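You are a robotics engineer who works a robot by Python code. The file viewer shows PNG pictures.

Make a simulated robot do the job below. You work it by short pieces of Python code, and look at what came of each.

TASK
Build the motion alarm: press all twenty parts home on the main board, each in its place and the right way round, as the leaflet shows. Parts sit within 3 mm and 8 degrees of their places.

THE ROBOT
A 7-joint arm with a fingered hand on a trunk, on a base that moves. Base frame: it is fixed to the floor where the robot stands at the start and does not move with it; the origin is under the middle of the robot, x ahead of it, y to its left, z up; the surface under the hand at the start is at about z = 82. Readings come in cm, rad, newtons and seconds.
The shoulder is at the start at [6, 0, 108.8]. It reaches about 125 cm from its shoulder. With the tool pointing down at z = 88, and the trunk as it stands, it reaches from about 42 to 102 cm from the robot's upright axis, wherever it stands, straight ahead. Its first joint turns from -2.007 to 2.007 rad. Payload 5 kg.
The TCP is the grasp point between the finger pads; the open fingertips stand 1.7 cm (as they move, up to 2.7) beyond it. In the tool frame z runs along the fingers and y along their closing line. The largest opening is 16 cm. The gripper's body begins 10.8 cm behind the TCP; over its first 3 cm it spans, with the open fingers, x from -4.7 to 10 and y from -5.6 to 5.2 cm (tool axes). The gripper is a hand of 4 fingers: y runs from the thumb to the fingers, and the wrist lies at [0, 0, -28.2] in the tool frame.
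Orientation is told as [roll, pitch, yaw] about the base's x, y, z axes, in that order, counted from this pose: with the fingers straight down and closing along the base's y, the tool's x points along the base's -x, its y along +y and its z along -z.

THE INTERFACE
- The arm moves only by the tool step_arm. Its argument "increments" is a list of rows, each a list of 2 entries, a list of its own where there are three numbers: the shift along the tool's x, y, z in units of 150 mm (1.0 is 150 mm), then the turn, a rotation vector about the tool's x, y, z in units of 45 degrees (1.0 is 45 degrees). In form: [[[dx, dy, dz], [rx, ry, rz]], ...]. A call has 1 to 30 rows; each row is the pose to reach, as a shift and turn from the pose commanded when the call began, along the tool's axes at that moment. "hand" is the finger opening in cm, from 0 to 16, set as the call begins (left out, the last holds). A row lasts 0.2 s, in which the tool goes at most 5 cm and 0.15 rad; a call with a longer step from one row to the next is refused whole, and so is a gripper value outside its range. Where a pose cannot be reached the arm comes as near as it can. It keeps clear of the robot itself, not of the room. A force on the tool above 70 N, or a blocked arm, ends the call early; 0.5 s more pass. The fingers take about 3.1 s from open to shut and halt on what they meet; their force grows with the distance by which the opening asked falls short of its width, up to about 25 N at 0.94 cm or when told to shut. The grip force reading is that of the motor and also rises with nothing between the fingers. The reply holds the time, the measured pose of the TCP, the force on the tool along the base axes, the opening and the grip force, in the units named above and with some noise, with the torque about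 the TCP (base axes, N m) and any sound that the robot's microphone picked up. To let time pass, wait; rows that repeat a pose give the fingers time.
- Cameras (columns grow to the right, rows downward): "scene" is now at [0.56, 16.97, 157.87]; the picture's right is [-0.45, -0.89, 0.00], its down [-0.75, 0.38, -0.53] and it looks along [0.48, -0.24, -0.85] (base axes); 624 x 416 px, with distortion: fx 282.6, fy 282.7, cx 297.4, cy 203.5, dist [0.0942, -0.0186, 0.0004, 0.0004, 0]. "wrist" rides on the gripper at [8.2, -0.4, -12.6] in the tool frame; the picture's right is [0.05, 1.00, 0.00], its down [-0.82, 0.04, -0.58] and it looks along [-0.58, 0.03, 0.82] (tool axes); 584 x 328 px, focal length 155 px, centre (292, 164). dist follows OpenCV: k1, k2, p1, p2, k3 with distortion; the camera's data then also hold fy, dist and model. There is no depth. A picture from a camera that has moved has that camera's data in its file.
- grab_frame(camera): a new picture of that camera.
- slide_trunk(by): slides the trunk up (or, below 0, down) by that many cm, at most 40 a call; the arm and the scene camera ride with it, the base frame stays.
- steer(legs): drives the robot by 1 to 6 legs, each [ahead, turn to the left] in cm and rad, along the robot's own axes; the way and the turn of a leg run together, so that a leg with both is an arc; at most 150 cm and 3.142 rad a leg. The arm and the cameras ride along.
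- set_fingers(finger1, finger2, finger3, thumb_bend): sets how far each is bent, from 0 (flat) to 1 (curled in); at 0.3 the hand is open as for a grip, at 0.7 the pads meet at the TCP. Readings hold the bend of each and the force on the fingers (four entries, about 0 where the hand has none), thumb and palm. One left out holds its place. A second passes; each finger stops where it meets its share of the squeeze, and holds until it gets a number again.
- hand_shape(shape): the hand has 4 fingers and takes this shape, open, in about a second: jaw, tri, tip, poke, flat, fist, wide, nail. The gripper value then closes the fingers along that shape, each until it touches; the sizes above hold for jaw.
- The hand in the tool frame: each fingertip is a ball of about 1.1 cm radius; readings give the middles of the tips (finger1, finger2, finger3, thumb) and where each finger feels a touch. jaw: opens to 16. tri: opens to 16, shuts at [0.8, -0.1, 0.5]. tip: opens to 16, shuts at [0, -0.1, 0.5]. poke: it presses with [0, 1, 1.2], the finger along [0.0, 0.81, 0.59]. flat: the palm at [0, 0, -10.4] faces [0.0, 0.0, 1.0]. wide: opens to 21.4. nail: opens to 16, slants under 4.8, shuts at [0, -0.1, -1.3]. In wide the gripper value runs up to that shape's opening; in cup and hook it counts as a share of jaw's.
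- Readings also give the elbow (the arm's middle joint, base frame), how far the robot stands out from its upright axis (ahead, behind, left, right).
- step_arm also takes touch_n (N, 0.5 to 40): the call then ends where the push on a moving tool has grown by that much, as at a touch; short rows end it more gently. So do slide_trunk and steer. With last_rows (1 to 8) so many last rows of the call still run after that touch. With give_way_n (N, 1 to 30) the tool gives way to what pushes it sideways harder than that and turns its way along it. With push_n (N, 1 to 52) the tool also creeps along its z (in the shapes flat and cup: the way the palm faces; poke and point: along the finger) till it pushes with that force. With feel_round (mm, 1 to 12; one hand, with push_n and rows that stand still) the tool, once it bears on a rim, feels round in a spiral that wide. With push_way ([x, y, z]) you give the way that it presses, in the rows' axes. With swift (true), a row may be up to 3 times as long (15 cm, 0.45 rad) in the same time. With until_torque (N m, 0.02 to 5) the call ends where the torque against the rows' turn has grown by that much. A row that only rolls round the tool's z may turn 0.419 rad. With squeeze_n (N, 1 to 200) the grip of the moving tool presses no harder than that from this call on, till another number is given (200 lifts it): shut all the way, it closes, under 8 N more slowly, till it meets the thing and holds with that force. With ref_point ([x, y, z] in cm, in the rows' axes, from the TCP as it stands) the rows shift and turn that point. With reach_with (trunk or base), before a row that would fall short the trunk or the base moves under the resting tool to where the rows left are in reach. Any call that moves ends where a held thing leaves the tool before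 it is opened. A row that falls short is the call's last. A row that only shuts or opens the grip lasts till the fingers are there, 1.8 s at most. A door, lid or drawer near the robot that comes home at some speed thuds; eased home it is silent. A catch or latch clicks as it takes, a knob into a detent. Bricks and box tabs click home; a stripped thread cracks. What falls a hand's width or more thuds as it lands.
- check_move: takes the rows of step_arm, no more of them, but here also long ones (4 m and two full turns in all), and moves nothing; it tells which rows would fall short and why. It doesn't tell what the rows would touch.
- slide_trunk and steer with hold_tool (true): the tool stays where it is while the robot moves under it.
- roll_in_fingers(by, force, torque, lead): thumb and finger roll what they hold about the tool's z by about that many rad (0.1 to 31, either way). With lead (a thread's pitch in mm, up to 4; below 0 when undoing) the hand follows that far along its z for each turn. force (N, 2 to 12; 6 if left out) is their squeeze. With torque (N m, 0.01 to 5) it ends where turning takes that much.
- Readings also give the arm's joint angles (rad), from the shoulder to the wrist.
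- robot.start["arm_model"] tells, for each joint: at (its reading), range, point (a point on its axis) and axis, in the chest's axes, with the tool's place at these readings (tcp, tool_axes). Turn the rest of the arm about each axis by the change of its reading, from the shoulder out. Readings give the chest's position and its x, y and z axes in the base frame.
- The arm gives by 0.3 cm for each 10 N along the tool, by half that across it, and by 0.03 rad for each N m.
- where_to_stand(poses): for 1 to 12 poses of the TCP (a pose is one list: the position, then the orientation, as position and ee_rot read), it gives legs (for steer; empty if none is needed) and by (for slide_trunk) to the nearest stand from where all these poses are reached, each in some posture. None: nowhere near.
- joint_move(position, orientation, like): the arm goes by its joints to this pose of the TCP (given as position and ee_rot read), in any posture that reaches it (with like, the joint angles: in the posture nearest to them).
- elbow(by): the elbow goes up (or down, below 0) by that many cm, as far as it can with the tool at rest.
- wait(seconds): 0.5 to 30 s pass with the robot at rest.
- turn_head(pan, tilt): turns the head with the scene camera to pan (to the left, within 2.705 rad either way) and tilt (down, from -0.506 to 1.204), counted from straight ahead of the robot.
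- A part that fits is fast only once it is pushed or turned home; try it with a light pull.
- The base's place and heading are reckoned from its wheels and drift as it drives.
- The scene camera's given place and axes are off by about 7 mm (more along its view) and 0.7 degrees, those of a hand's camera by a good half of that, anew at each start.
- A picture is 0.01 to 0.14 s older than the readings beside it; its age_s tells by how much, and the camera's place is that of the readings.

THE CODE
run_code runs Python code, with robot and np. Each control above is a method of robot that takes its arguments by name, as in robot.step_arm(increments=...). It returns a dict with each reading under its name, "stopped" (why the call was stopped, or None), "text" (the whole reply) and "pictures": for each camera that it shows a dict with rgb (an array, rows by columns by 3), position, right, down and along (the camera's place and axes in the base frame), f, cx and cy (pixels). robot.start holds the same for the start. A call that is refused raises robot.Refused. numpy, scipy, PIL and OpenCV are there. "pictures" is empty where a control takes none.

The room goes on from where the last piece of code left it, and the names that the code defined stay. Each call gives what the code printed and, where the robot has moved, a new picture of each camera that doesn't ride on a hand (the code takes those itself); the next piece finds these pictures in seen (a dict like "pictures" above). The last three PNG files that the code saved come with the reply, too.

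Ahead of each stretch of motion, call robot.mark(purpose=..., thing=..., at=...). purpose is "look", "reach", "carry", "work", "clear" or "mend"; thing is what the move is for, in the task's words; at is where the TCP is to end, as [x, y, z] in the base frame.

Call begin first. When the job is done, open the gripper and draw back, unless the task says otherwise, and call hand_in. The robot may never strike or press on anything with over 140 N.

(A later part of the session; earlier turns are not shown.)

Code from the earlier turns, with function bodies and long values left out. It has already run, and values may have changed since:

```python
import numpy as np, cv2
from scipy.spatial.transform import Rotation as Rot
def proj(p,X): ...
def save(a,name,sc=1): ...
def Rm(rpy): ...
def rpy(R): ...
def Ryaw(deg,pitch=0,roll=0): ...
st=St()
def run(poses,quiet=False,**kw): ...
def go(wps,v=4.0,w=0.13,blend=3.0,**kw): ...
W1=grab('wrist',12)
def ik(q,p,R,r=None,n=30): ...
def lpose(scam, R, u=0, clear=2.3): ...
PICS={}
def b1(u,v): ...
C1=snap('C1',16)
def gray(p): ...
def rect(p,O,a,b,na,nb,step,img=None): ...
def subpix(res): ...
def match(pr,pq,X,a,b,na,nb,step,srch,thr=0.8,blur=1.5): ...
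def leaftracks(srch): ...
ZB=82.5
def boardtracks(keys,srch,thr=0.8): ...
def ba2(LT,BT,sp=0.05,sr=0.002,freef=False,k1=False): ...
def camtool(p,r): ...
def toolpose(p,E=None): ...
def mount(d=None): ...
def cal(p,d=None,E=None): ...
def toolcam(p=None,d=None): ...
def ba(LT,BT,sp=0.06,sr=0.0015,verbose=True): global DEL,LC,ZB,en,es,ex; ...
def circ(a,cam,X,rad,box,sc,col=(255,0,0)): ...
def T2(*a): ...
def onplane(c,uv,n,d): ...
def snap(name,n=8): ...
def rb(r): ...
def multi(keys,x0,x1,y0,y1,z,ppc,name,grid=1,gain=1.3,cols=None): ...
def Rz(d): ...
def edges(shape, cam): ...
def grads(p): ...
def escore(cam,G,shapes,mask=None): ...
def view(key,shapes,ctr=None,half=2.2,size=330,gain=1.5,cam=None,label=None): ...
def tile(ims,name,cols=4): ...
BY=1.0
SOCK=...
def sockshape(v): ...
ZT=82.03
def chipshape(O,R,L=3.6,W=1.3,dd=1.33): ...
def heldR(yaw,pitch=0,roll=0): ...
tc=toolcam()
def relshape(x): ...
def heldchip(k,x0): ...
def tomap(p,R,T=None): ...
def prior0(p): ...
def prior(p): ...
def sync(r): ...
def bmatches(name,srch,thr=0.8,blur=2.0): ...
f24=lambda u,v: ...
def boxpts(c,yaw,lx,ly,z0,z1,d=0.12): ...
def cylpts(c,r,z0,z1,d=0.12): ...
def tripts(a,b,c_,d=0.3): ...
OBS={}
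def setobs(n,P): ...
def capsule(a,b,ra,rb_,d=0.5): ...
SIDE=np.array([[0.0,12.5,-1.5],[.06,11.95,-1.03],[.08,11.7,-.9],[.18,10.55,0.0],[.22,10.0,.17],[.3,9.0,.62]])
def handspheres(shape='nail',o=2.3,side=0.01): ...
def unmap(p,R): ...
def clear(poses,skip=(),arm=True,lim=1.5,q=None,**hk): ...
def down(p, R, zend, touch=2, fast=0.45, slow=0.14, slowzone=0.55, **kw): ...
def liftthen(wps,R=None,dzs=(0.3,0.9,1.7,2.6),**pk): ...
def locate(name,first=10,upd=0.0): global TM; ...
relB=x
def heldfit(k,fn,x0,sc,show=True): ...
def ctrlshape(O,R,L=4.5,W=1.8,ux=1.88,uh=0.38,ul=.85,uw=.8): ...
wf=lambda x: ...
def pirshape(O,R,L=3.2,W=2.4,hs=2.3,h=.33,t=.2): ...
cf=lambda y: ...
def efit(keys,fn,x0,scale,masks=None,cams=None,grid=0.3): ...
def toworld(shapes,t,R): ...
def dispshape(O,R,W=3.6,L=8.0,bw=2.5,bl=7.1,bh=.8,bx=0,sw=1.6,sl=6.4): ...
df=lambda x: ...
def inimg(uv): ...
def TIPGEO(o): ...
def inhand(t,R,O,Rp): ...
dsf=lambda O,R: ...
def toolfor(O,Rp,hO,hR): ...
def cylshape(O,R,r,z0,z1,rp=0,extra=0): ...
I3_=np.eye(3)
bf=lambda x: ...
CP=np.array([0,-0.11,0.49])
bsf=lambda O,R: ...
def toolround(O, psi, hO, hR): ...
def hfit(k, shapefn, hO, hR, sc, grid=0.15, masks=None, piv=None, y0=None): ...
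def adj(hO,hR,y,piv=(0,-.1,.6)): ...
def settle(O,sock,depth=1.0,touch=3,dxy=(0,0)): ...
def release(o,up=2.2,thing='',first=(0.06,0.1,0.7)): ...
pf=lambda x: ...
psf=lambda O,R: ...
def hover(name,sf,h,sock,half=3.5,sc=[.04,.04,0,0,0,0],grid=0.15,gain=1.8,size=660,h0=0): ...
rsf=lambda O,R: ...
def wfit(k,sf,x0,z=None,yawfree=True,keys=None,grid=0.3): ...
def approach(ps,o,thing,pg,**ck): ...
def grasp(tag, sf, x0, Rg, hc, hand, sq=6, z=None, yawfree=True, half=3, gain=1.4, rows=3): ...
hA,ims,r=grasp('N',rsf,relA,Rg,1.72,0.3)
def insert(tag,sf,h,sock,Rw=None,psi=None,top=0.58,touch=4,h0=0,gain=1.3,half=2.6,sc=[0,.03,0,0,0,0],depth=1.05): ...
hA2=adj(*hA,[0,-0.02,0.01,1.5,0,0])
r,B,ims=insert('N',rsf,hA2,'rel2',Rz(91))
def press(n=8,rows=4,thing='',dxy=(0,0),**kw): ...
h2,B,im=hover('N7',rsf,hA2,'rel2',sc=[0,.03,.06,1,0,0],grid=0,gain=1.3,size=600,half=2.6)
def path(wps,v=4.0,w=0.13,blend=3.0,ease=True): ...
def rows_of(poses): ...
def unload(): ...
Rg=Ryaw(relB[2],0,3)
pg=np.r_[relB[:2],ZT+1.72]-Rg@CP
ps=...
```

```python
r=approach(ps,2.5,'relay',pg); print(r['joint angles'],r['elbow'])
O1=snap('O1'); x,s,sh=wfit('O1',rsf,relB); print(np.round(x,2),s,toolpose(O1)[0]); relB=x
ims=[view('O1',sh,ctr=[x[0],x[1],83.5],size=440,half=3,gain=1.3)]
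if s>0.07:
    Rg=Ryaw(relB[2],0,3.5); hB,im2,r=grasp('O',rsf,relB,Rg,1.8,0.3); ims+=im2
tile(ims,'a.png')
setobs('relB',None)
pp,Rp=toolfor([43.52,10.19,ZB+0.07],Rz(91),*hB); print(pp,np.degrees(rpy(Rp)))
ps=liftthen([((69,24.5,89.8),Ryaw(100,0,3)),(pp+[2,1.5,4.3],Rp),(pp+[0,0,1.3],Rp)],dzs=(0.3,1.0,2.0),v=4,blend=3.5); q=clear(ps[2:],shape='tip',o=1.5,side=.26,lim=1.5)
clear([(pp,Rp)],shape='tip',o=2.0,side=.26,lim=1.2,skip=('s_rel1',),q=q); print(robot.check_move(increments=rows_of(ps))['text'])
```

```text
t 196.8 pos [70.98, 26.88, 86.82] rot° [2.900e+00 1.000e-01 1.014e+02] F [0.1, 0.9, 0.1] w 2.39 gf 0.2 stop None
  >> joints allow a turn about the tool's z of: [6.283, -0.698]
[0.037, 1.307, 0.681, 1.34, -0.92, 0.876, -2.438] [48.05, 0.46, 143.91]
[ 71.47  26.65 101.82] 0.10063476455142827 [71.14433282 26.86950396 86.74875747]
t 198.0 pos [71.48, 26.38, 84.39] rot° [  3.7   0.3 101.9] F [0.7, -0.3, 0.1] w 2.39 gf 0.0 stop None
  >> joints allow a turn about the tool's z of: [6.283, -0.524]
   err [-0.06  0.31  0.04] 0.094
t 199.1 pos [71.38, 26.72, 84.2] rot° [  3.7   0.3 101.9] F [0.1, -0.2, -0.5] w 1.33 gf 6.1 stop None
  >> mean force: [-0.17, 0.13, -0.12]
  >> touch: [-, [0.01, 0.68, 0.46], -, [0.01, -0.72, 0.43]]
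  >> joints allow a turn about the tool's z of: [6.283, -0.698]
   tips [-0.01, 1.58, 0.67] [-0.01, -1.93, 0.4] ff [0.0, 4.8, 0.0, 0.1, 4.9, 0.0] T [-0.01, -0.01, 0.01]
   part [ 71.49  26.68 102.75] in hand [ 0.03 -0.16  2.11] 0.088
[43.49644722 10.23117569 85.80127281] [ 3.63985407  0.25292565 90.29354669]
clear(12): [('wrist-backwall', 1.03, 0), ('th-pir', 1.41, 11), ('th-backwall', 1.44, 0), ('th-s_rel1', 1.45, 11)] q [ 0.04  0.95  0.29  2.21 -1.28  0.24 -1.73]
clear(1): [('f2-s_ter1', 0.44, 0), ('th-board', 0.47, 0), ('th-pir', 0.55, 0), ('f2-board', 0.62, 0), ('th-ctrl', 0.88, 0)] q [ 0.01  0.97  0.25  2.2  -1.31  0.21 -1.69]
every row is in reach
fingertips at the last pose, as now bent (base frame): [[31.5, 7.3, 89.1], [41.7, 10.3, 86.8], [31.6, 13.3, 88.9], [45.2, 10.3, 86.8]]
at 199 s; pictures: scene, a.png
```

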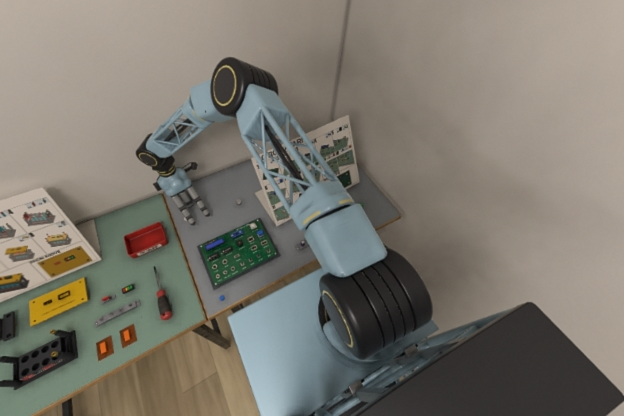

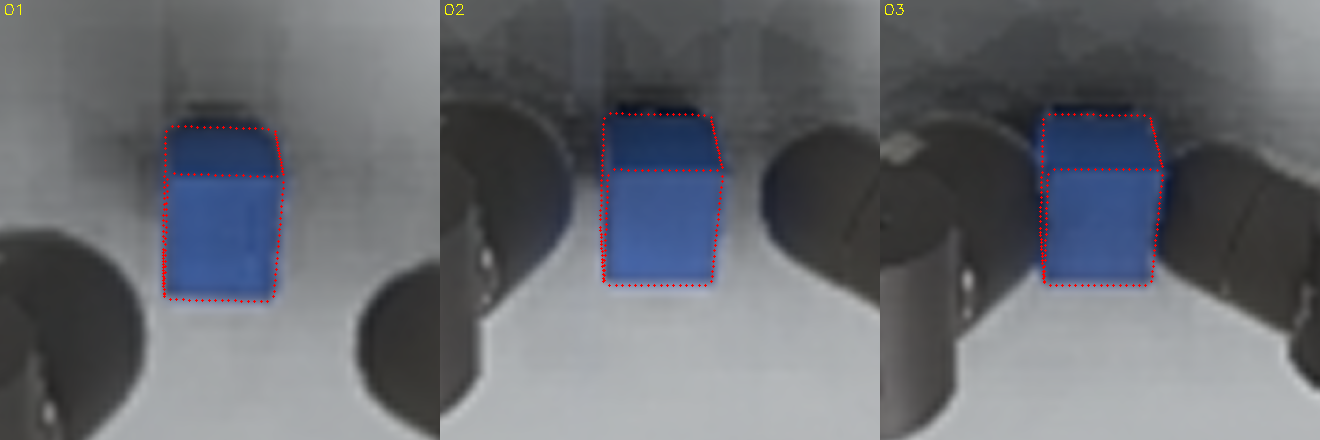

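```python
robot.mark(purpose='carry',thing='relay',at=list(pp)); r=run(ps); rb(r); print(r['joint angles'])
h2,O,im=hover('O4',rsf,hB,'rel1',sc=[0,.04,.05,2,0,1],gain=1.3,size=460,half=3)
tile([im]+[view(k,rsf(*h),ctr=[0,0,1.1],size=460,half=1.8,gain=1.5,cam=tc,label=l) for k,h,l in(('O3',hB,'3'),('O4',hB,'4 as grasped'))],'a.png')
```

```text
t 202.3 pos [43.56, 10.38, 86.94] rot° [ 3.3  0.2 90.1] F [-0.5, 0.0, 0.0] w 1.23 gf 5.7 stop None
  >> touch: [-, [0.0, 0.79, 0.46], -, [-0.06, -0.77, 0.44]]
  >> joints allow a turn about the tool's z of: [6.283, -1.396]
   tips [-0.01, 1.58, 0.67] [-0.03, -1.82, 0.38] ff [0.0, 5.0, 0.0, 0.1, 5.0, 0.0] T [0.01, -0.02, -0.03]
[0.045, 0.944, 0.291, 2.213, -1.29, 0.237, -1.726]
O4 n 13 res 0.25 E [-0.12 -0.01  0.08] [0.0031 0.0005 0.0011] tcp [43.55 10.26 86.97] [ 3.390e+00 -6.000e-02  9.032e+01]
O4 held corr [ 0.    0.07 -0.07 -2.32  0.   -0.91] 0.108
   foot [43.46 10.23 84.92] [ 2.1 -0.4 91.9] err [-0.06  0.04] over board 1.31
at 202 s; pictures: scene, a.png
```

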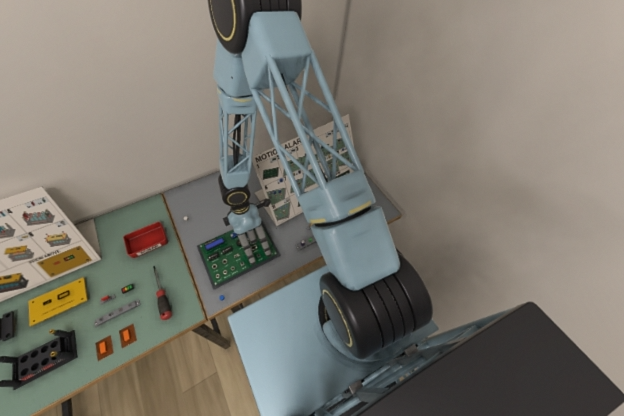

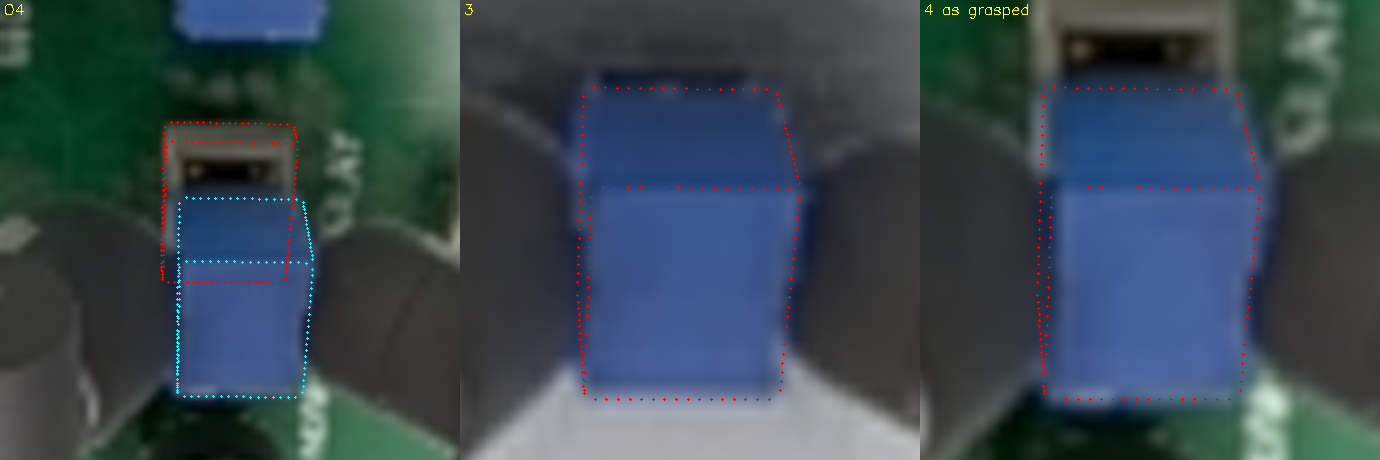

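```python
hB2=adj(*hB,[0,0.07,-0.04,0,0,-0.5])
r,B,ims=insert('O',rsf,hB2,'rel1',Rz(91),depth=0.95)
def snapped(r): return 'snap' in r['text']
if not snapped(r) and B[2]-ZB<0.3:
    r=press(8,3,'relay'); h2,B,im=hover('O7',rsf,hB2,'rel1',sc=[0,.03,.06,0,0,0],grid=0,gain=1.3,size=440,half=2.6); ims.append(im)
tile(ims,'a.png')
```

```text
O5 n 12 res 0.23 E [-0.01  0.06  0.03] [ 0.0004 -0.      0.0016] tcp [43.52 10.32 86.77] [ 3.76  0.54 89.54]
O5 held corr [ 0.   -0.01  0.    0.    0.    0.  ] 0.107
   foot [43.48 10.27 84.7 ] [ 0.1  0.3 90.7] err [-0.04  0.08] over board 1.09
t 205.2 pos [43.35, 10.27, 86.07] rot° [ 3.8  0.6 89.4] F [0.8, 0.0, -0.8] w 1.22 gf 5.7 stop stopped in row 7: the force on the tool changed by as much as was asked; the commanded pose now lies on the row's line, as far along as the tool got
  >> touch: [-, [0.06, 0.74, 0.56], -, [0.03, -0.87, 0.61]]
  >> joints allow a turn about the tool's z of: [6.283, -1.396]
  >> stopped in row 7: the force on the tool changed by as much as was asked; the commanded pose now lies on the row's line, as far along as the tool got
   tips [-0.03, 1.46, 0.55] [0.02, -1.92, 0.4] ff [0.1, 5.3, 0.1, 0.0, 6.3, 0.0] T [0.0, -0.03, 0.01]
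O6 n 12 res 0.1 E [-0.07  0.02  0.05] [0.0026 0.0007 0.0001] tcp [43.48 10.33 86.08] [ 3.74  0.43 89.55]
O6 held corr [ 0.   -0.08  0.    0.    0.    0.  ] 0.089
   foot [43.51 10.28 84.  ] [ 0.1  0.1 90.8] err [-0.   0.1] over board 0.39
at 205 s; pictures: scene, a.png
```

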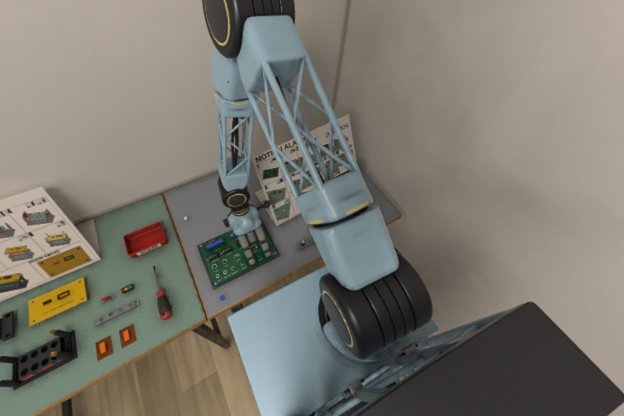

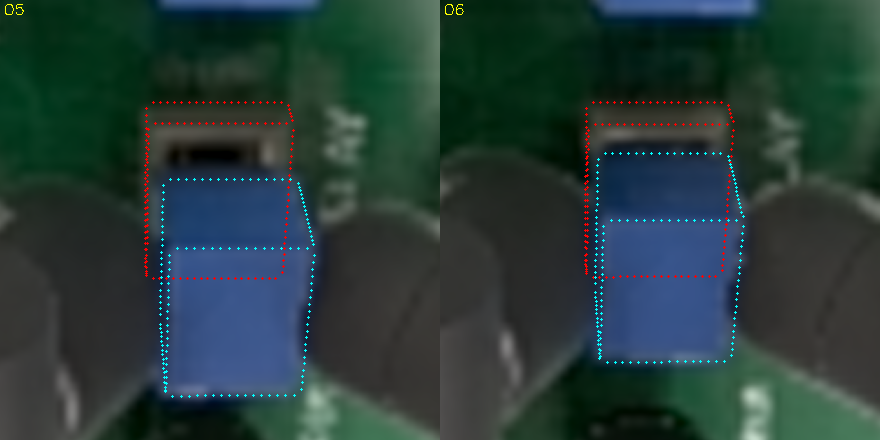

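```python
r=press(8,5,'relay',dxy=(0.03,-0.14)); h2,B,im=hover('O7',rsf,hB2,'rel1',sc=[0,.03,.06,0,0,0],grid=0,gain=1.5,size=600,half=2.6); tile([im],'a.png')
```

```text
t 206.4 pos [43.39, 10.2, 85.81] rot° [ 3.7  0.5 89.6] F [1.8, 2.1, 6.9] w 1.15 gf 6.6 stop None
  >> mean force: [2.36, 2.27, 3.65]
  >> touch: [-, [0.06, 0.79, 0.46], -, [0.03, -0.73, 0.56]]
  >> joints allow a turn about the tool's z of: [6.283, -1.396]
  >> heard: snap
   tips [-0.03, 1.46, 0.55] [0.02, -1.92, 0.4] ff [0.0, 5.4, 0.0, 0.0, 7.6, 0.0] T [0.0, 0.0, 0.0]
O7 n 10 res 0.17 E [-0.1   0.09 -0.09] [ 0.0017  0.0009 -0.0008] tcp [43.46 10.27 85.64] [ 3.65  0.37 89.58]
O7 held corr [ 0.   -0.05 -0.11  0.    0.    0.  ] 0.096
   foot [43.47 10.22 83.67] [ 0.   0.1 90.8] err [-0.05  0.03] over board 0.06
at 206 s; pictures: scene, a.png
```

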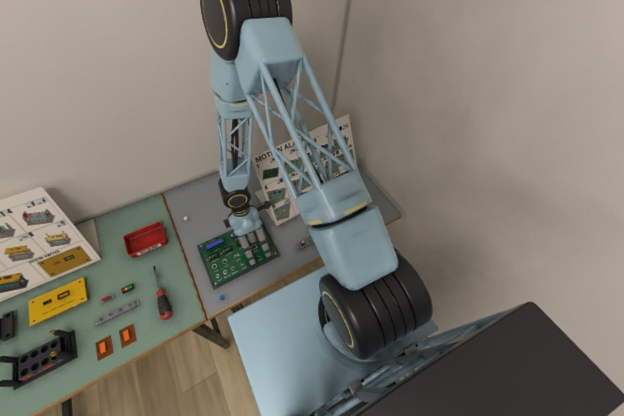

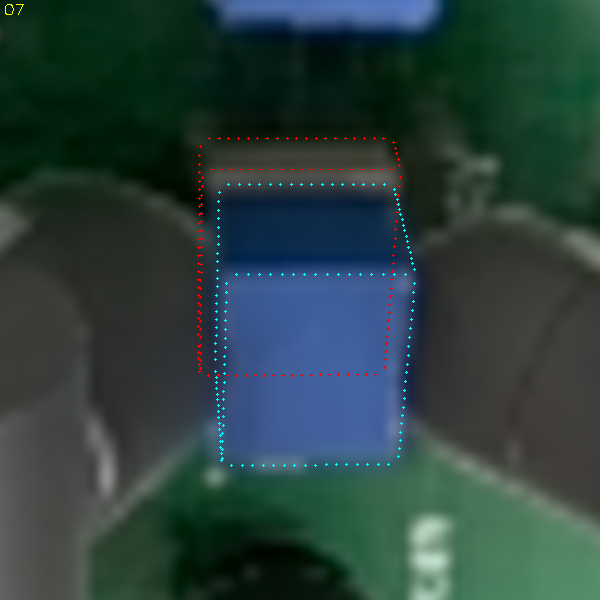

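```python
setobs('rel1',boxpts((43.5,10.2),BY,1.5,1.87,ZB,85.72))
print('cap tops',T2(('W1',tuple(proj(cal(W1),[32.4,-5.95,84])[0])),('C1',tuple(proj(cal(C1),[30.95,-8.9,84])[0]))),T2(('W1',tuple(proj(cal(W1),[32.6,-16.25,84])[0])),('C1',tuple(proj(cal(C1),[31.1,-19.9,84])[0]))))
print('fuse top',T2(('W1',tuple(proj(cal(W1),[38.15,-13.65,84])[0])),('C1',tuple(proj(cal(C1),[37.95,-14.0,84])[0]))))
ks=['W1','C1','C2','B1','E1','E2','K4','N5']
tile([view(k,[],ctr=[35,-12.5,83.5],size=340,half=11,gain=1.2) for k in ks],'a.png',4)
tile([view(k,[],ctr=[38.2,-13.7,83.2],size=440,half=3,gain=1.2) for k in ['W1','C1','B1']]+[view(k,[],ctr=[32.8,-9.5,83.8],size=440,half=5,gain=1.2) for k in ['W1','C1','B1']],'b.png',3)
```

```text
cap tops (array([32.63, -6.53, 85.38]), [[0.0, -0.0], [0.1, 0.0]]) (array([ 32.84, -16.52,  85.44]), [[-0.0, 0.0], [-0.0, -0.0]])
fuse top (array([ 38.12, -13.68,  84.16]), [[0.1, -0.2], [0.3, 0.1]])
at 206 s; pictures: a.png, b.png
```

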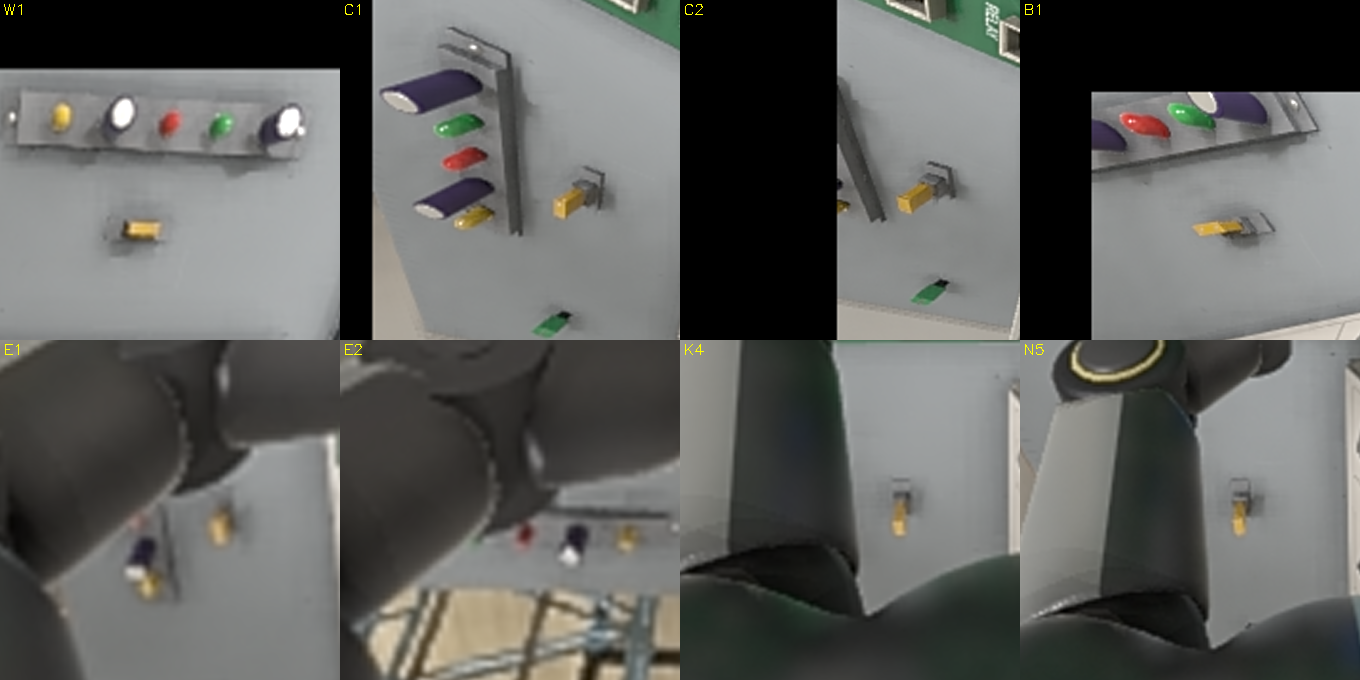

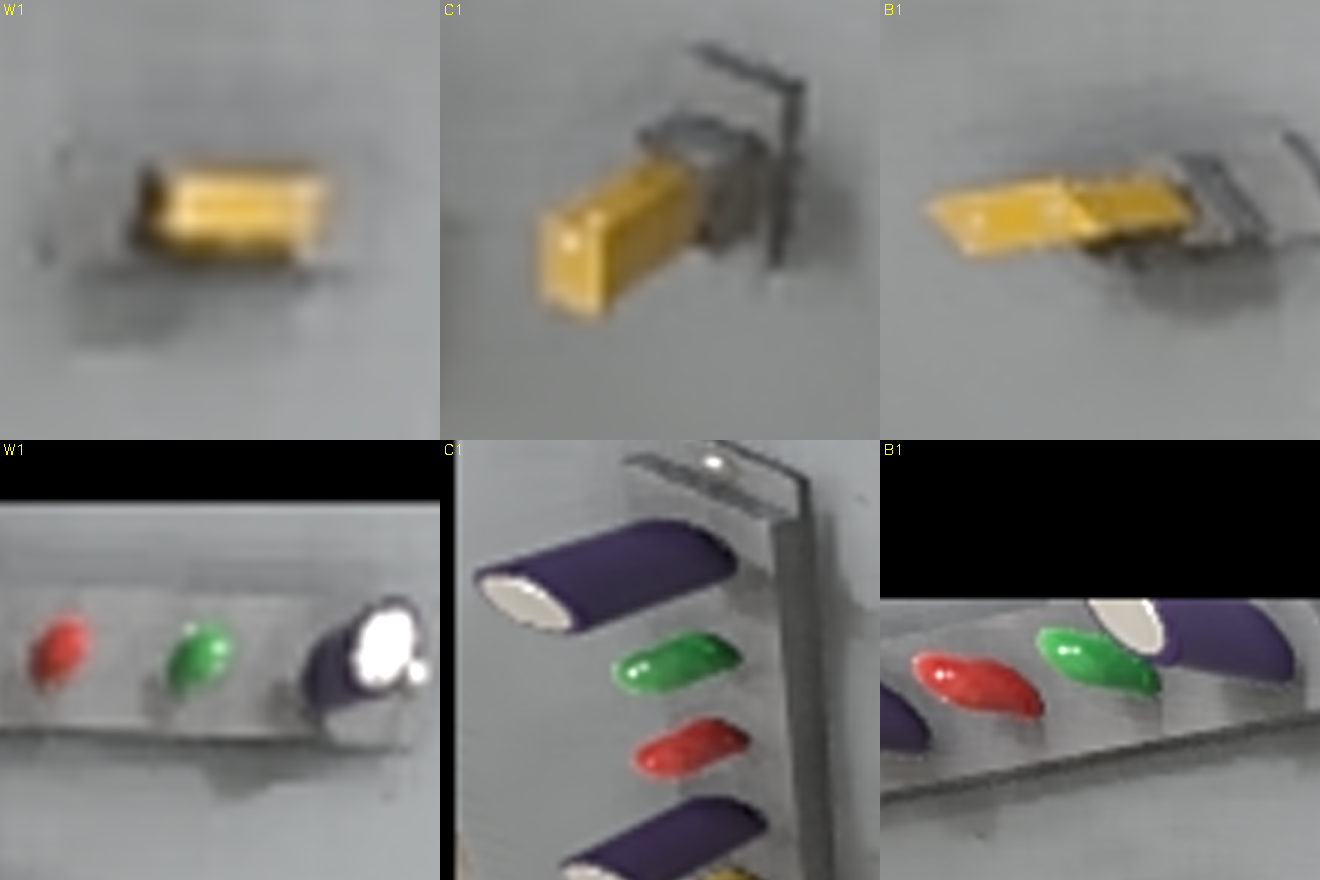

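```python
ks=['W1','C1','B1','N5']
ff=lambda x:[('box',np.array([x[0],x[1],0.]),Rz(x[2]),x[3],x[4],x[5],x[6])]
x=[38.12,-13.68,91,1.9,.6,83.05,84.16]
for it in range(2): x,s=efit(ks,ff,x,[.05,.05,2,.05,.04,.08,.06],grid=0)
print(np.round(x,2),s); FU=x; ims=[view(k,ff(x),ctr=[38.12,-13.68,83.5],size=330,half=2.2,gain=1.2) for k in ks]
cfn=lambda x:[('cyl',np.array([x[0],x[1],0.]),I3_,x[2],x[3],x[4])]
CAPS=[]
for x in([32.63,-6.53,.66,83,85.4],[32.84,-16.52,.66,83,85.4]):
    for it in range(2): x,s=efit(['W1','C1'],cfn,x,[.04,.04,.03,.06,.05],grid=0)
    print(np.round(x,2),s); CAPS.append(x); ims+=[view(k,cfn(x),ctr=[x[0],x[1],84.2],size=330,half=3,gain=1.2) for k in('W1','C1')]
for y_ in(-9.87,-13.2):
    x=[32.63+(-6.53-y_)*.02,y_,.5,83.0,84.0]; ims+=[view(k,cfn(x)+[('circ',np.array([x[0],x[1],0.]),I3_,.1,84.45)],ctr=[x[0],x[1],83.6],size=330,half=2,gain=1.2) for k in('C1','B1')]
tile(ims,'a.png',4)
```

```text
[ 38.09 -13.63  89.85   1.84   0.58  83.13  84.13] 0.11735076341518398
[32.69 -6.52  0.64 82.85 85.4 ] 0.20342297774917392
[ 32.83 -16.47   0.59  82.87  85.42] 0.203035784768178
at 206 s; pictures: a.png
```

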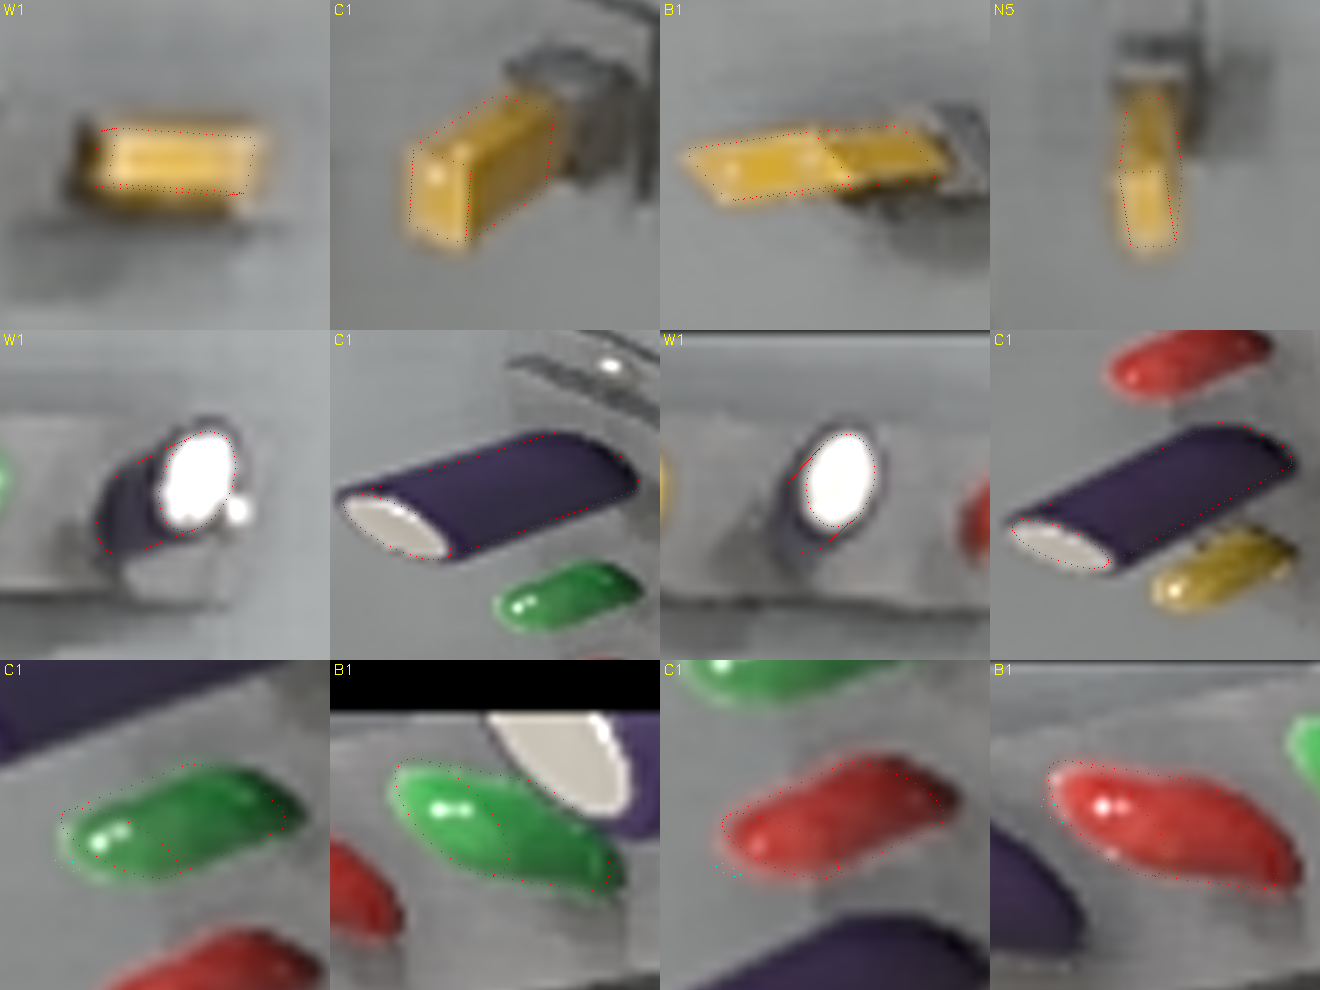

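```python
import inspect
print(st.p,rpy(st.R))
print(list(PICS.keys()))
print(list(OBS.keys()))
print(SOCK)
```

```text
[43.45541435 10.26663219 85.63975313] [0.06366355 0.00649199 1.56346623]
['W1', 'L1', 'L2', 'L3', 'B1', 'C1', 'C2', 'C3', 'C4', 'D1', 'D2', 'D3', 'D4', 'D5', 'D6', 'W0', 'D7', 'E1', 'E2', 'E3', 'E4', 'E5', 'F1', 'F2', 'F3', 'F4', 'F5', 'G1', 'G2', 'G3', 'G4', 'G5', 'G6', 'G7', 'G8', 'G9', 'G10', 'G11', 'G12', 'G13', 'G14', 'G15', 'G16', 'G17', 'G18', 'G19', 'G20', 'H1', 'H2', 'H3', 'H4', 'H5', 'I1', 'I2', 'I3', 'I4', 'J1', 'J2', 'J3', 'J4', 'J5', 'J6', 'K1', 'K2', 'K3', 'K4', 'K5', 'K6', 'M1', 'M2', 'M3', 'M4', 'M5', 'M6', 'M7', 'N1', 'N2', 'N3', 'N4', 'N5', 'N6', 'N7', 'O1', 'O2', 'O3', 'O4', 'O5', 'O6', 'O7']
['leaflet', 'braces', 'plate', 'board', 'bbase', 's_chip1', 's_chip2', 's_ctrl', 's_pir', 's_dispL', 's_dispR', 's_buz', 's_rel1', 's_rel2', 's_cap1', 's_cap2', 's_fuse', 's_ter1', 's_ter2', 'chip1', 'terB', 'orange', 'knob', 'white', 'chip2', 'ctrl', 'disp', 'buz', 'pir', 'tray', 'rel2', 'rel1']
{'chip1': ['box', 43.25, 24.77, 1.82, 3.9, 0.32, ['B1']], 'chip2': ['box', 43.36, 19.58, 1.82, 3.9, 0.32, ['B1', 'C1']], 'ctrl': ['box', 47.87, 14.09, np.float64(1.8401001473121545), np.float64(4.069077467381965), np.float64(0.4797459038798109), ['B1', 'C1', 'D1']], 'pir': ['box', 47.98, 7.29, np.float64(1.5200173505547154), np.float64(2.1002443566491875), np.float64(0.48002153031095146), ['B1', 'C1', 'D1']], 'dispL': ['box', np.float64(47.425835357411366), np.float64(25.680141204216735), np.float64(2.5624911112485624), np.float64(0.9337363443707052), np.float64(0.4604898266078513), ['B1', 'D1']], 'dispR': ['box', np.float64(47.5557280376821), np.float64(20.080289919045068), np.float64(2.5928385947811536), np.float64(0.8912529093575305), np.float64(0.45601496975417477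), ['B1', 'C1']], 'buz': ['cyl', 43.45, 14.63, np.float64(0.8137783326277072), np.float64(0.0), np.float64(0.45545587324940756), ['B1', 'C1', 'D1']], 'rel1': ['box', np.float64(43.51646166616253), np.float64(10.188162556671358), np.float64(1.698078316282771), np.float64(2.1030481386521456), np.float64(0.5855453275484331), ['B1', 'C1', 'D1']], 'rel2': ['box', np.float64(43.573202403962796), np.float64(6.167948190025215), np.float64(1.6970966367322589), np.float64(2.1600377535581425), np.float64(0.5507081373564502), ['B1', 'C1', 'D1']], 'cap1': ['cyl', np.float64(39.43802840954969), np.float64(25.760907614086985), np.float64(0.808582777265859), np.float64(0.0), np.float64(0.563233980355227), ['B1', 'D1']], 'cap2': ['cyl', np.float64(39.508259567231164), np.float64(21.976612193888975), np.float64(0.8096888374208886), np.float64(0.0), np.float64(0.55), ['B1']], 'fuse': ['box', np.float64(39.58735446950976), np.float64(17.339043262179086), np.float64(0.7955436804740721), np.float64(2.000109558216985), np.float64(0.5844439704013796), ['B1', 'D1']], 'ter1': ['box', np.float64(39.698005143426954), np.float64(10.512983999512132), np.float64(1.39058280933324), np.float64(2.2881311614135433), np.float64(0.5597588514828462), ['B1', 'C1', 'D1']], 'ter2': ['box', np.float64(39.769194158692436), np.float64(6.313885879205579), np.float64(1.3894264772672855), np.float64(2.320067053966408), np.float64(0.5576513441811699), ['B1', 'C1', 'D1']]}
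at 206 s; pictures: none, as the robot has not moved
```

```python
for k in PICS:
    try:
        t,R=toolpose(PICS[k]); print(k,np.round(t,1),np.round(np.degrees(rpy(R))),end=' | ')
    except Exception as e: print(k,'x',end=' | ')
```

```text
W1 [ 48.6 -23.9 115.9] [ 0. -0. -0.] | L1 [ 56.6 -21.2 108.8] [ -0. -62.   4.] | L2 [ 52.1 -21.4 102.5] [ -0. -42.   4.] | L3 [ 48.9 -21.6  95.4] [ -0. -42.   4.] | B1 [48.  15.8 94.9] [ -0.  -0. -10.] | C1 [58.3 15.5 89. ] [  0.   0. -54.] | C2 [58.4 15.1 83.6] [  0.  -0. -54.] | C3 [58.3 14.9 81.8] [  0.  -0. -54.] | C4 [58.3 15.1 81.9] [  1.  -0. -54.] | D1 [43.6 25.1 87.6] [ -1.  -0. -90.] | D2 [43.6 24.7 84.2] [  0.   0. -88.] | D3 [43.5 24.8 83.7] [  0.   0. -88.] | D4 [43.5 24.7 83.7] [  0.   0. -88.] | D5 [43.5 24.8 84.8] [  0.   0. -88.] | D6 [43.5 24.8 84.1] [  0.   0. -88.] | W0 [ 63.3 -23.7 111.3] [ 0.  0. -0.] | D7 [43.4 24.6 87.7] [  0.  -0. -88.] | E1 [ 51.3  24.6 112.7] [ -0.  -0. -88.] | E2 [ 68.9 -28.2 114.1] [  -0.   -0. -180.] | E3 [ 71.2 -30.8  85. ] [  2.   0. 144.] | E4 [ 71.3 -31.3  81.9] [  2.   0. 143.] | E5 [ 71.2 -31.4  82. ] [  3.  -0. 143.] | F1 [43.7 19.6 86.1] [  1.  -0. -89.] | F2 [43.6 19.6 84.3] [  1.  -0. -88.] | F3 [43.6 19.7 83.9] [  1.  -0. -88.] | F4 [43.5 19.7 84.9] [  1.  -0. -88.] | F5 [43.6 19.6 84. ] [  1.  -0. -88.] | G1 [73.7 19.2 87.9] [ 0. -0.  1.] | G2 [73.7 18.9 83.8] [ 0. -0.  1.] | G3 [73.7 18.9 83.8] [ 0. -0.  1.] | G4 [73.7 18.7 85.4] [ 0. -0.  1.] | G5 [73.7 19.  84.8] [ 0. -0.  1.] | G6 [73.9 19.4 83.8] [-0.  0.  1.] | G7 [73.9 19.4 83.8] [-0.  0.  1.] | G8 [73.8 19.5 85.3] [-0.  0.  1.] | G9 [73.9 19.8 84.9] [-0. -0. -1.] | G10 [73.9 19.9 84. ] [ 0. -0. -2.] | G11 [73.8 20.1 81.8] [ 0.  0. -2.] | G12 [73.8 20.2 82.1] [ 1.  0. -2.] | G13 [73.8 20.1 82. ] [ 0.  0. -2.] | G14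 [73.8 20.1 83.8] [-0.  0. -2.] | G15 [76.1 20.3 82.1] [ 2. -5.  0.] | G16 [73.2 19.3 82.1] [  2.  -5. -15.] | G17 [71.3 20.7 84.3] [ 2.  0. 74.] | G18 [71.3 20.7 81.8] [ 2. -0. 73.] | G19 [71.3 20.7 81.8] [ 2. -0. 73.] | G20 [71.2 20.6 83.8] [ 2. -0. 73.] | H1 [48.2 14.2 86.1] [ -0.  -0. -89.] | H2 [48.1 14.  84.8] [ -0.  -0. -89.] | H3 [48.1 14.1 84.2] [ -0.  -0. -89.] | H4 [48.2 14.1 85.1] [ -0.  -0. -89.] | H5 [48.1 14.1 84.2] [  0.  -0. -89.] | I1 [77.5  7.4 87.6] [  1. -12.   5.] | I2 [78.1  7.3 84.1] [  2. -12.   4.] | I3 [78.2  7.4 84.2] [  1. -13.   4.] | I4 [77.6  7.2 86.6] [  1. -13.   4.] | J1 [47.5 23.2 88.1] [  1. -12.   4.] | J2 [47.6 23.  86.5] [  1. -13.   4.] | J3 [47.5 22.9 86.3] [  1. -13.   4.] | J4 [47.5 23.  85.9] [  1. -13.   4.] | J5 [47.5 23.  85.7] [  1. -13.   4.] | J6 [47.5 23.1 85.6] [ -1. -13.   4.] | K1 [72.2 -2.1 86.4] [ 3.  0. -6.] | K2 [72.2 -1.4 84.1] [ 3.  0. -6.] | K3 [72.1 -1.7 84.3] [ 3.  0. -6.] | K4 [43.6 14.9 87.3] [  3.   0. -89.] | K5 [43.3 14.7 86.8] [  7.   0. -89.] | K6 [43.4 14.7 86. ] [  7.   0. -89.] | M1 [64.7 18.1 86.3] [   0.   -0. -139.] | M2 [64.5 18.5 83.8] [  -0.    0. -139.] | M3 [64.7 18.3 83.8] [  -0.    0. -139.] | M4 [64.8 18.2 85.3] [   0.    0. -139.] | M5 [47.9  7.3 87.1] [ -1.   0. -89.] | M6 [47.9  7.2 86. ] [  2.   0. -90.] | M7 [48.   7.3 85.6] [  2.   0. -90.] | N1 [58.  28.7 86.7] [   3.    0. -176.] | N2 [57.7 28.4 84.3] [   3.    0. -177.] | N3 [57.7 28.4 84.3] [   3.    0. -177.] | N4 [43.3  6.1 87.2] [  3.  -0. -91.] | N5 [43.6  6.2 86.8] [  4.   0. -91.] | N6 [43.5  6.1 85.9] [  4.   1. -91.] | N7 [43.5  6.1 85.8] [  4.   1. -91.] | O1 [71.1 26.9 86.7] [  3.   0. 102.] | O2 [71.6 26.4 84.3] [  4.   0. 102.] | O3 [71.5 26.7 84.1] [  4.   0. 102.] | O4 [43.5 10.3 87. ] [ 3. -0. 90.] | O5 [43.5 10.3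 86.8] [ 4.  1. 90.] | O6 [43.5 10.3 86.1] [ 4.  0. 90.] | O7 [43.5 10.3 85.6] [ 4.  0. 90.] |
at 206 s; pictures: none, as the robot has not moved
```

```python
unload(); r=release(1.95,thing='relay',first=(0.2,0.28,0.9),up=2.4)
p=snap('P0'); locate('P0'); save(cv2.resize(p['rgb'],None,fx=2,fy=2,interpolation=cv2.INTER_CUBIC),'a.png')
multi(['B1','C1','D1','J1','P0','E1'],32,42,3,29,ZB+0.3,30,'b.png',grid=2,cols=2)
print(np.round(st.r['joint angles'],2))
```

```text
t 207.6 pos [43.53, 10.01, 87.94] rot° [ 3.7  0.6 89.5] F [-0.4, 0.6, 0.4] w 1.81 gf 0.0 stop None
  >> joints allow a turn about the tool's z of: [6.283, -1.396]
P0 n 13 res 0.19 E [-0.08  0.07  0.03] [ 0.0032  0.0018 -0.0005] tcp [43.5  10.08 87.88] [ 3.76  0.42 89.54]
[ 0.06  0.93  0.32  2.22 -1.25  0.27 -1.75]
at 208 s; pictures: scene, a.png, b.png
```

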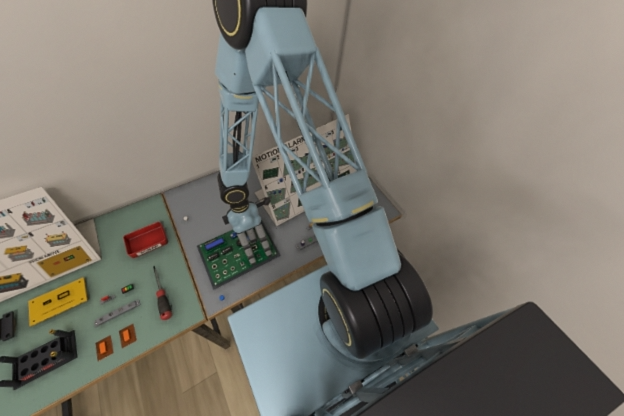

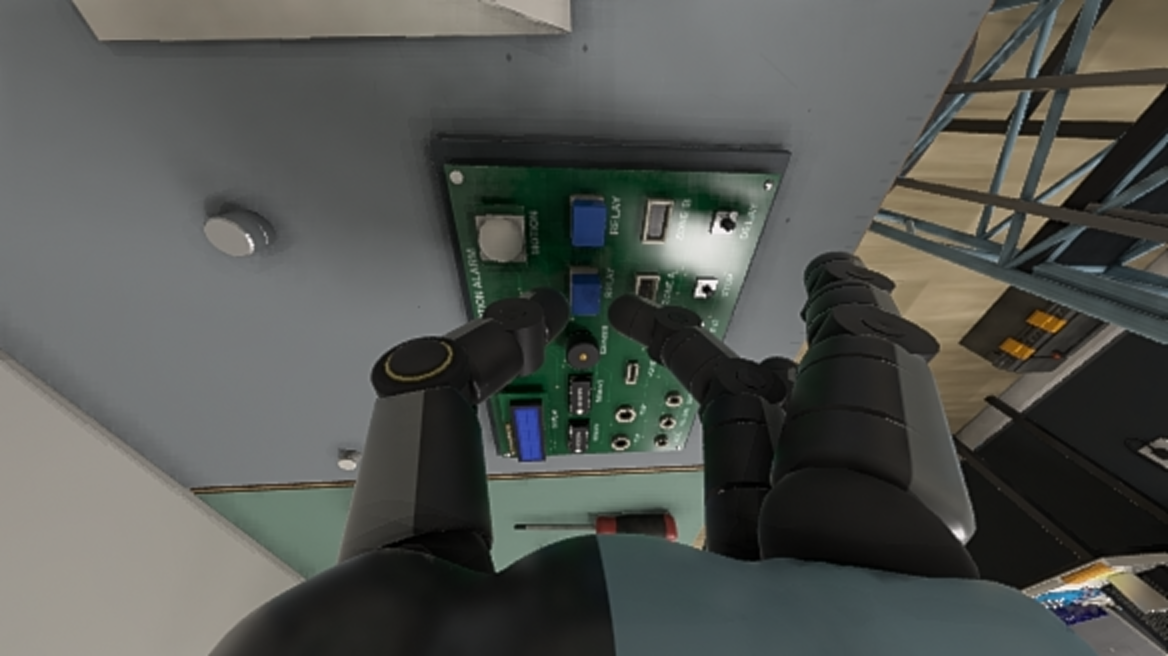

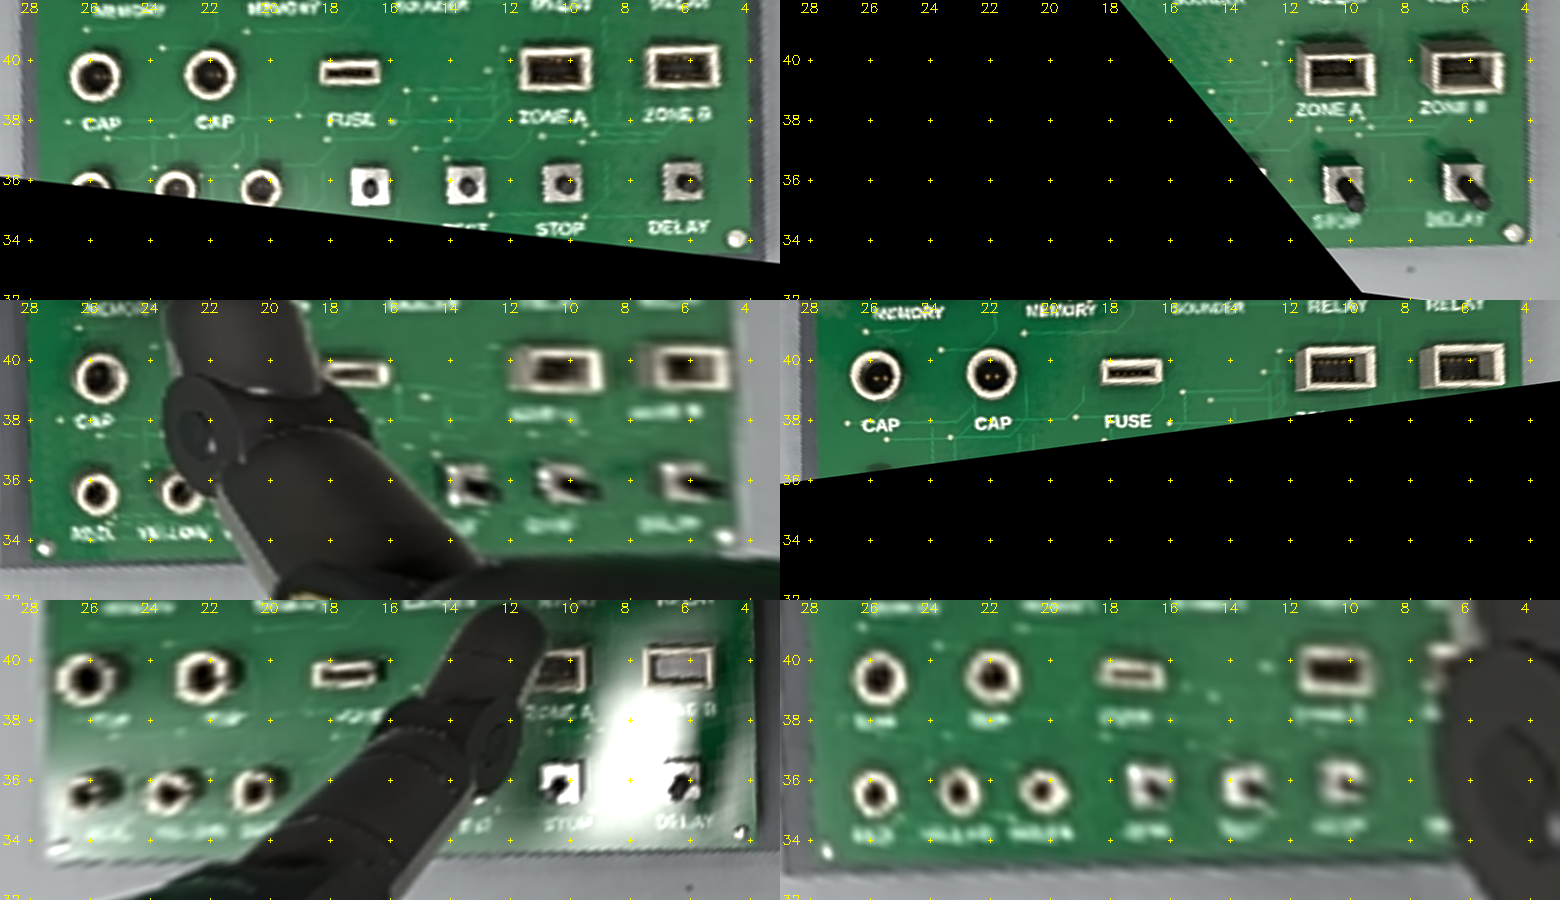

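```python
multi(['W1','L3','L2','W0'],29,42,-40,-2,83.0,20,'a.png',grid=2,cols=2)
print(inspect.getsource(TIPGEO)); print(SIDE, CP)
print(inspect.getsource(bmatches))
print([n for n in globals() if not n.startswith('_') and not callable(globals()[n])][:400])
```

```text
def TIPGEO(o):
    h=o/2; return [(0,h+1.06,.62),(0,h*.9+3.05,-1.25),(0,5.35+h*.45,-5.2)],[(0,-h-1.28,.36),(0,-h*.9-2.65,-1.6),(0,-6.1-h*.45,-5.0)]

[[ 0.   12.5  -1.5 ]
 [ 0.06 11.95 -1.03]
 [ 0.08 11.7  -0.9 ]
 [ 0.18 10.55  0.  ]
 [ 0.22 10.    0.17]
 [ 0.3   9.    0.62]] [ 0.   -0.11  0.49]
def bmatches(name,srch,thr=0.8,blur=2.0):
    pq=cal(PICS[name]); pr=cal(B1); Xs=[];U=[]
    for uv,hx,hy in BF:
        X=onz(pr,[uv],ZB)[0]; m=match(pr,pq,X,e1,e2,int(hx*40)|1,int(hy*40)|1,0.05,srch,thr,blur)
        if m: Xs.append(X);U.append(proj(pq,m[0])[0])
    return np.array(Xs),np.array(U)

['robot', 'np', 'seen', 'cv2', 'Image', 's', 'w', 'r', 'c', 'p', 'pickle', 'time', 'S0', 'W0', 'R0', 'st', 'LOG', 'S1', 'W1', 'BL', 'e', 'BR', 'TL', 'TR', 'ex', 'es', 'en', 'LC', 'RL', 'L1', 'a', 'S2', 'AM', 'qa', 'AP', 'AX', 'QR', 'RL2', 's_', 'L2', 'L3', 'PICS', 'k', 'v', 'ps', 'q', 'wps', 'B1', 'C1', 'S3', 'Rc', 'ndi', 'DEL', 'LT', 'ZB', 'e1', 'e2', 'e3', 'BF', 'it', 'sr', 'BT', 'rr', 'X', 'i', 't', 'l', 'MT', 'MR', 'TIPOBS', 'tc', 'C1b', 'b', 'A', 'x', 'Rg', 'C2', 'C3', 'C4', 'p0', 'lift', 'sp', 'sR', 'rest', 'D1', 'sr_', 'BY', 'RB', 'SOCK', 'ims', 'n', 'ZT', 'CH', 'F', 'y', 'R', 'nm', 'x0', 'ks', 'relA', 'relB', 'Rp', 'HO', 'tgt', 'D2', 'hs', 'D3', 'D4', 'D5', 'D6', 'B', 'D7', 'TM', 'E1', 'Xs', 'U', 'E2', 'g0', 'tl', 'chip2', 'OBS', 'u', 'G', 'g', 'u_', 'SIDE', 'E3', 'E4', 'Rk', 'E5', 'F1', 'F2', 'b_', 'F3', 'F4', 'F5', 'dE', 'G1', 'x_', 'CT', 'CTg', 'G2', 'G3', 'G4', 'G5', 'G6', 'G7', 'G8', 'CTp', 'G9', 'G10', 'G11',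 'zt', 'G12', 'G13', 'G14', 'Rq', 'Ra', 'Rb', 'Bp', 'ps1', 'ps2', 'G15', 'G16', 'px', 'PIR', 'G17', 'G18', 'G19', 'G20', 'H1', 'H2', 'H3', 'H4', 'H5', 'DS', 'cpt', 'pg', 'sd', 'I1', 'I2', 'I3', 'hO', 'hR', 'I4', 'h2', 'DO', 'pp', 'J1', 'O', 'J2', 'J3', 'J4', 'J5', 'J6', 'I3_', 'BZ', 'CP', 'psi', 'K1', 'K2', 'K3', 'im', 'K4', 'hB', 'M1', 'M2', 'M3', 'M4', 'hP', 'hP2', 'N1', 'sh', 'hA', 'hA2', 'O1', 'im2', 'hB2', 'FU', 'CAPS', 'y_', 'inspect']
at 208 s; pictures: a.png
```

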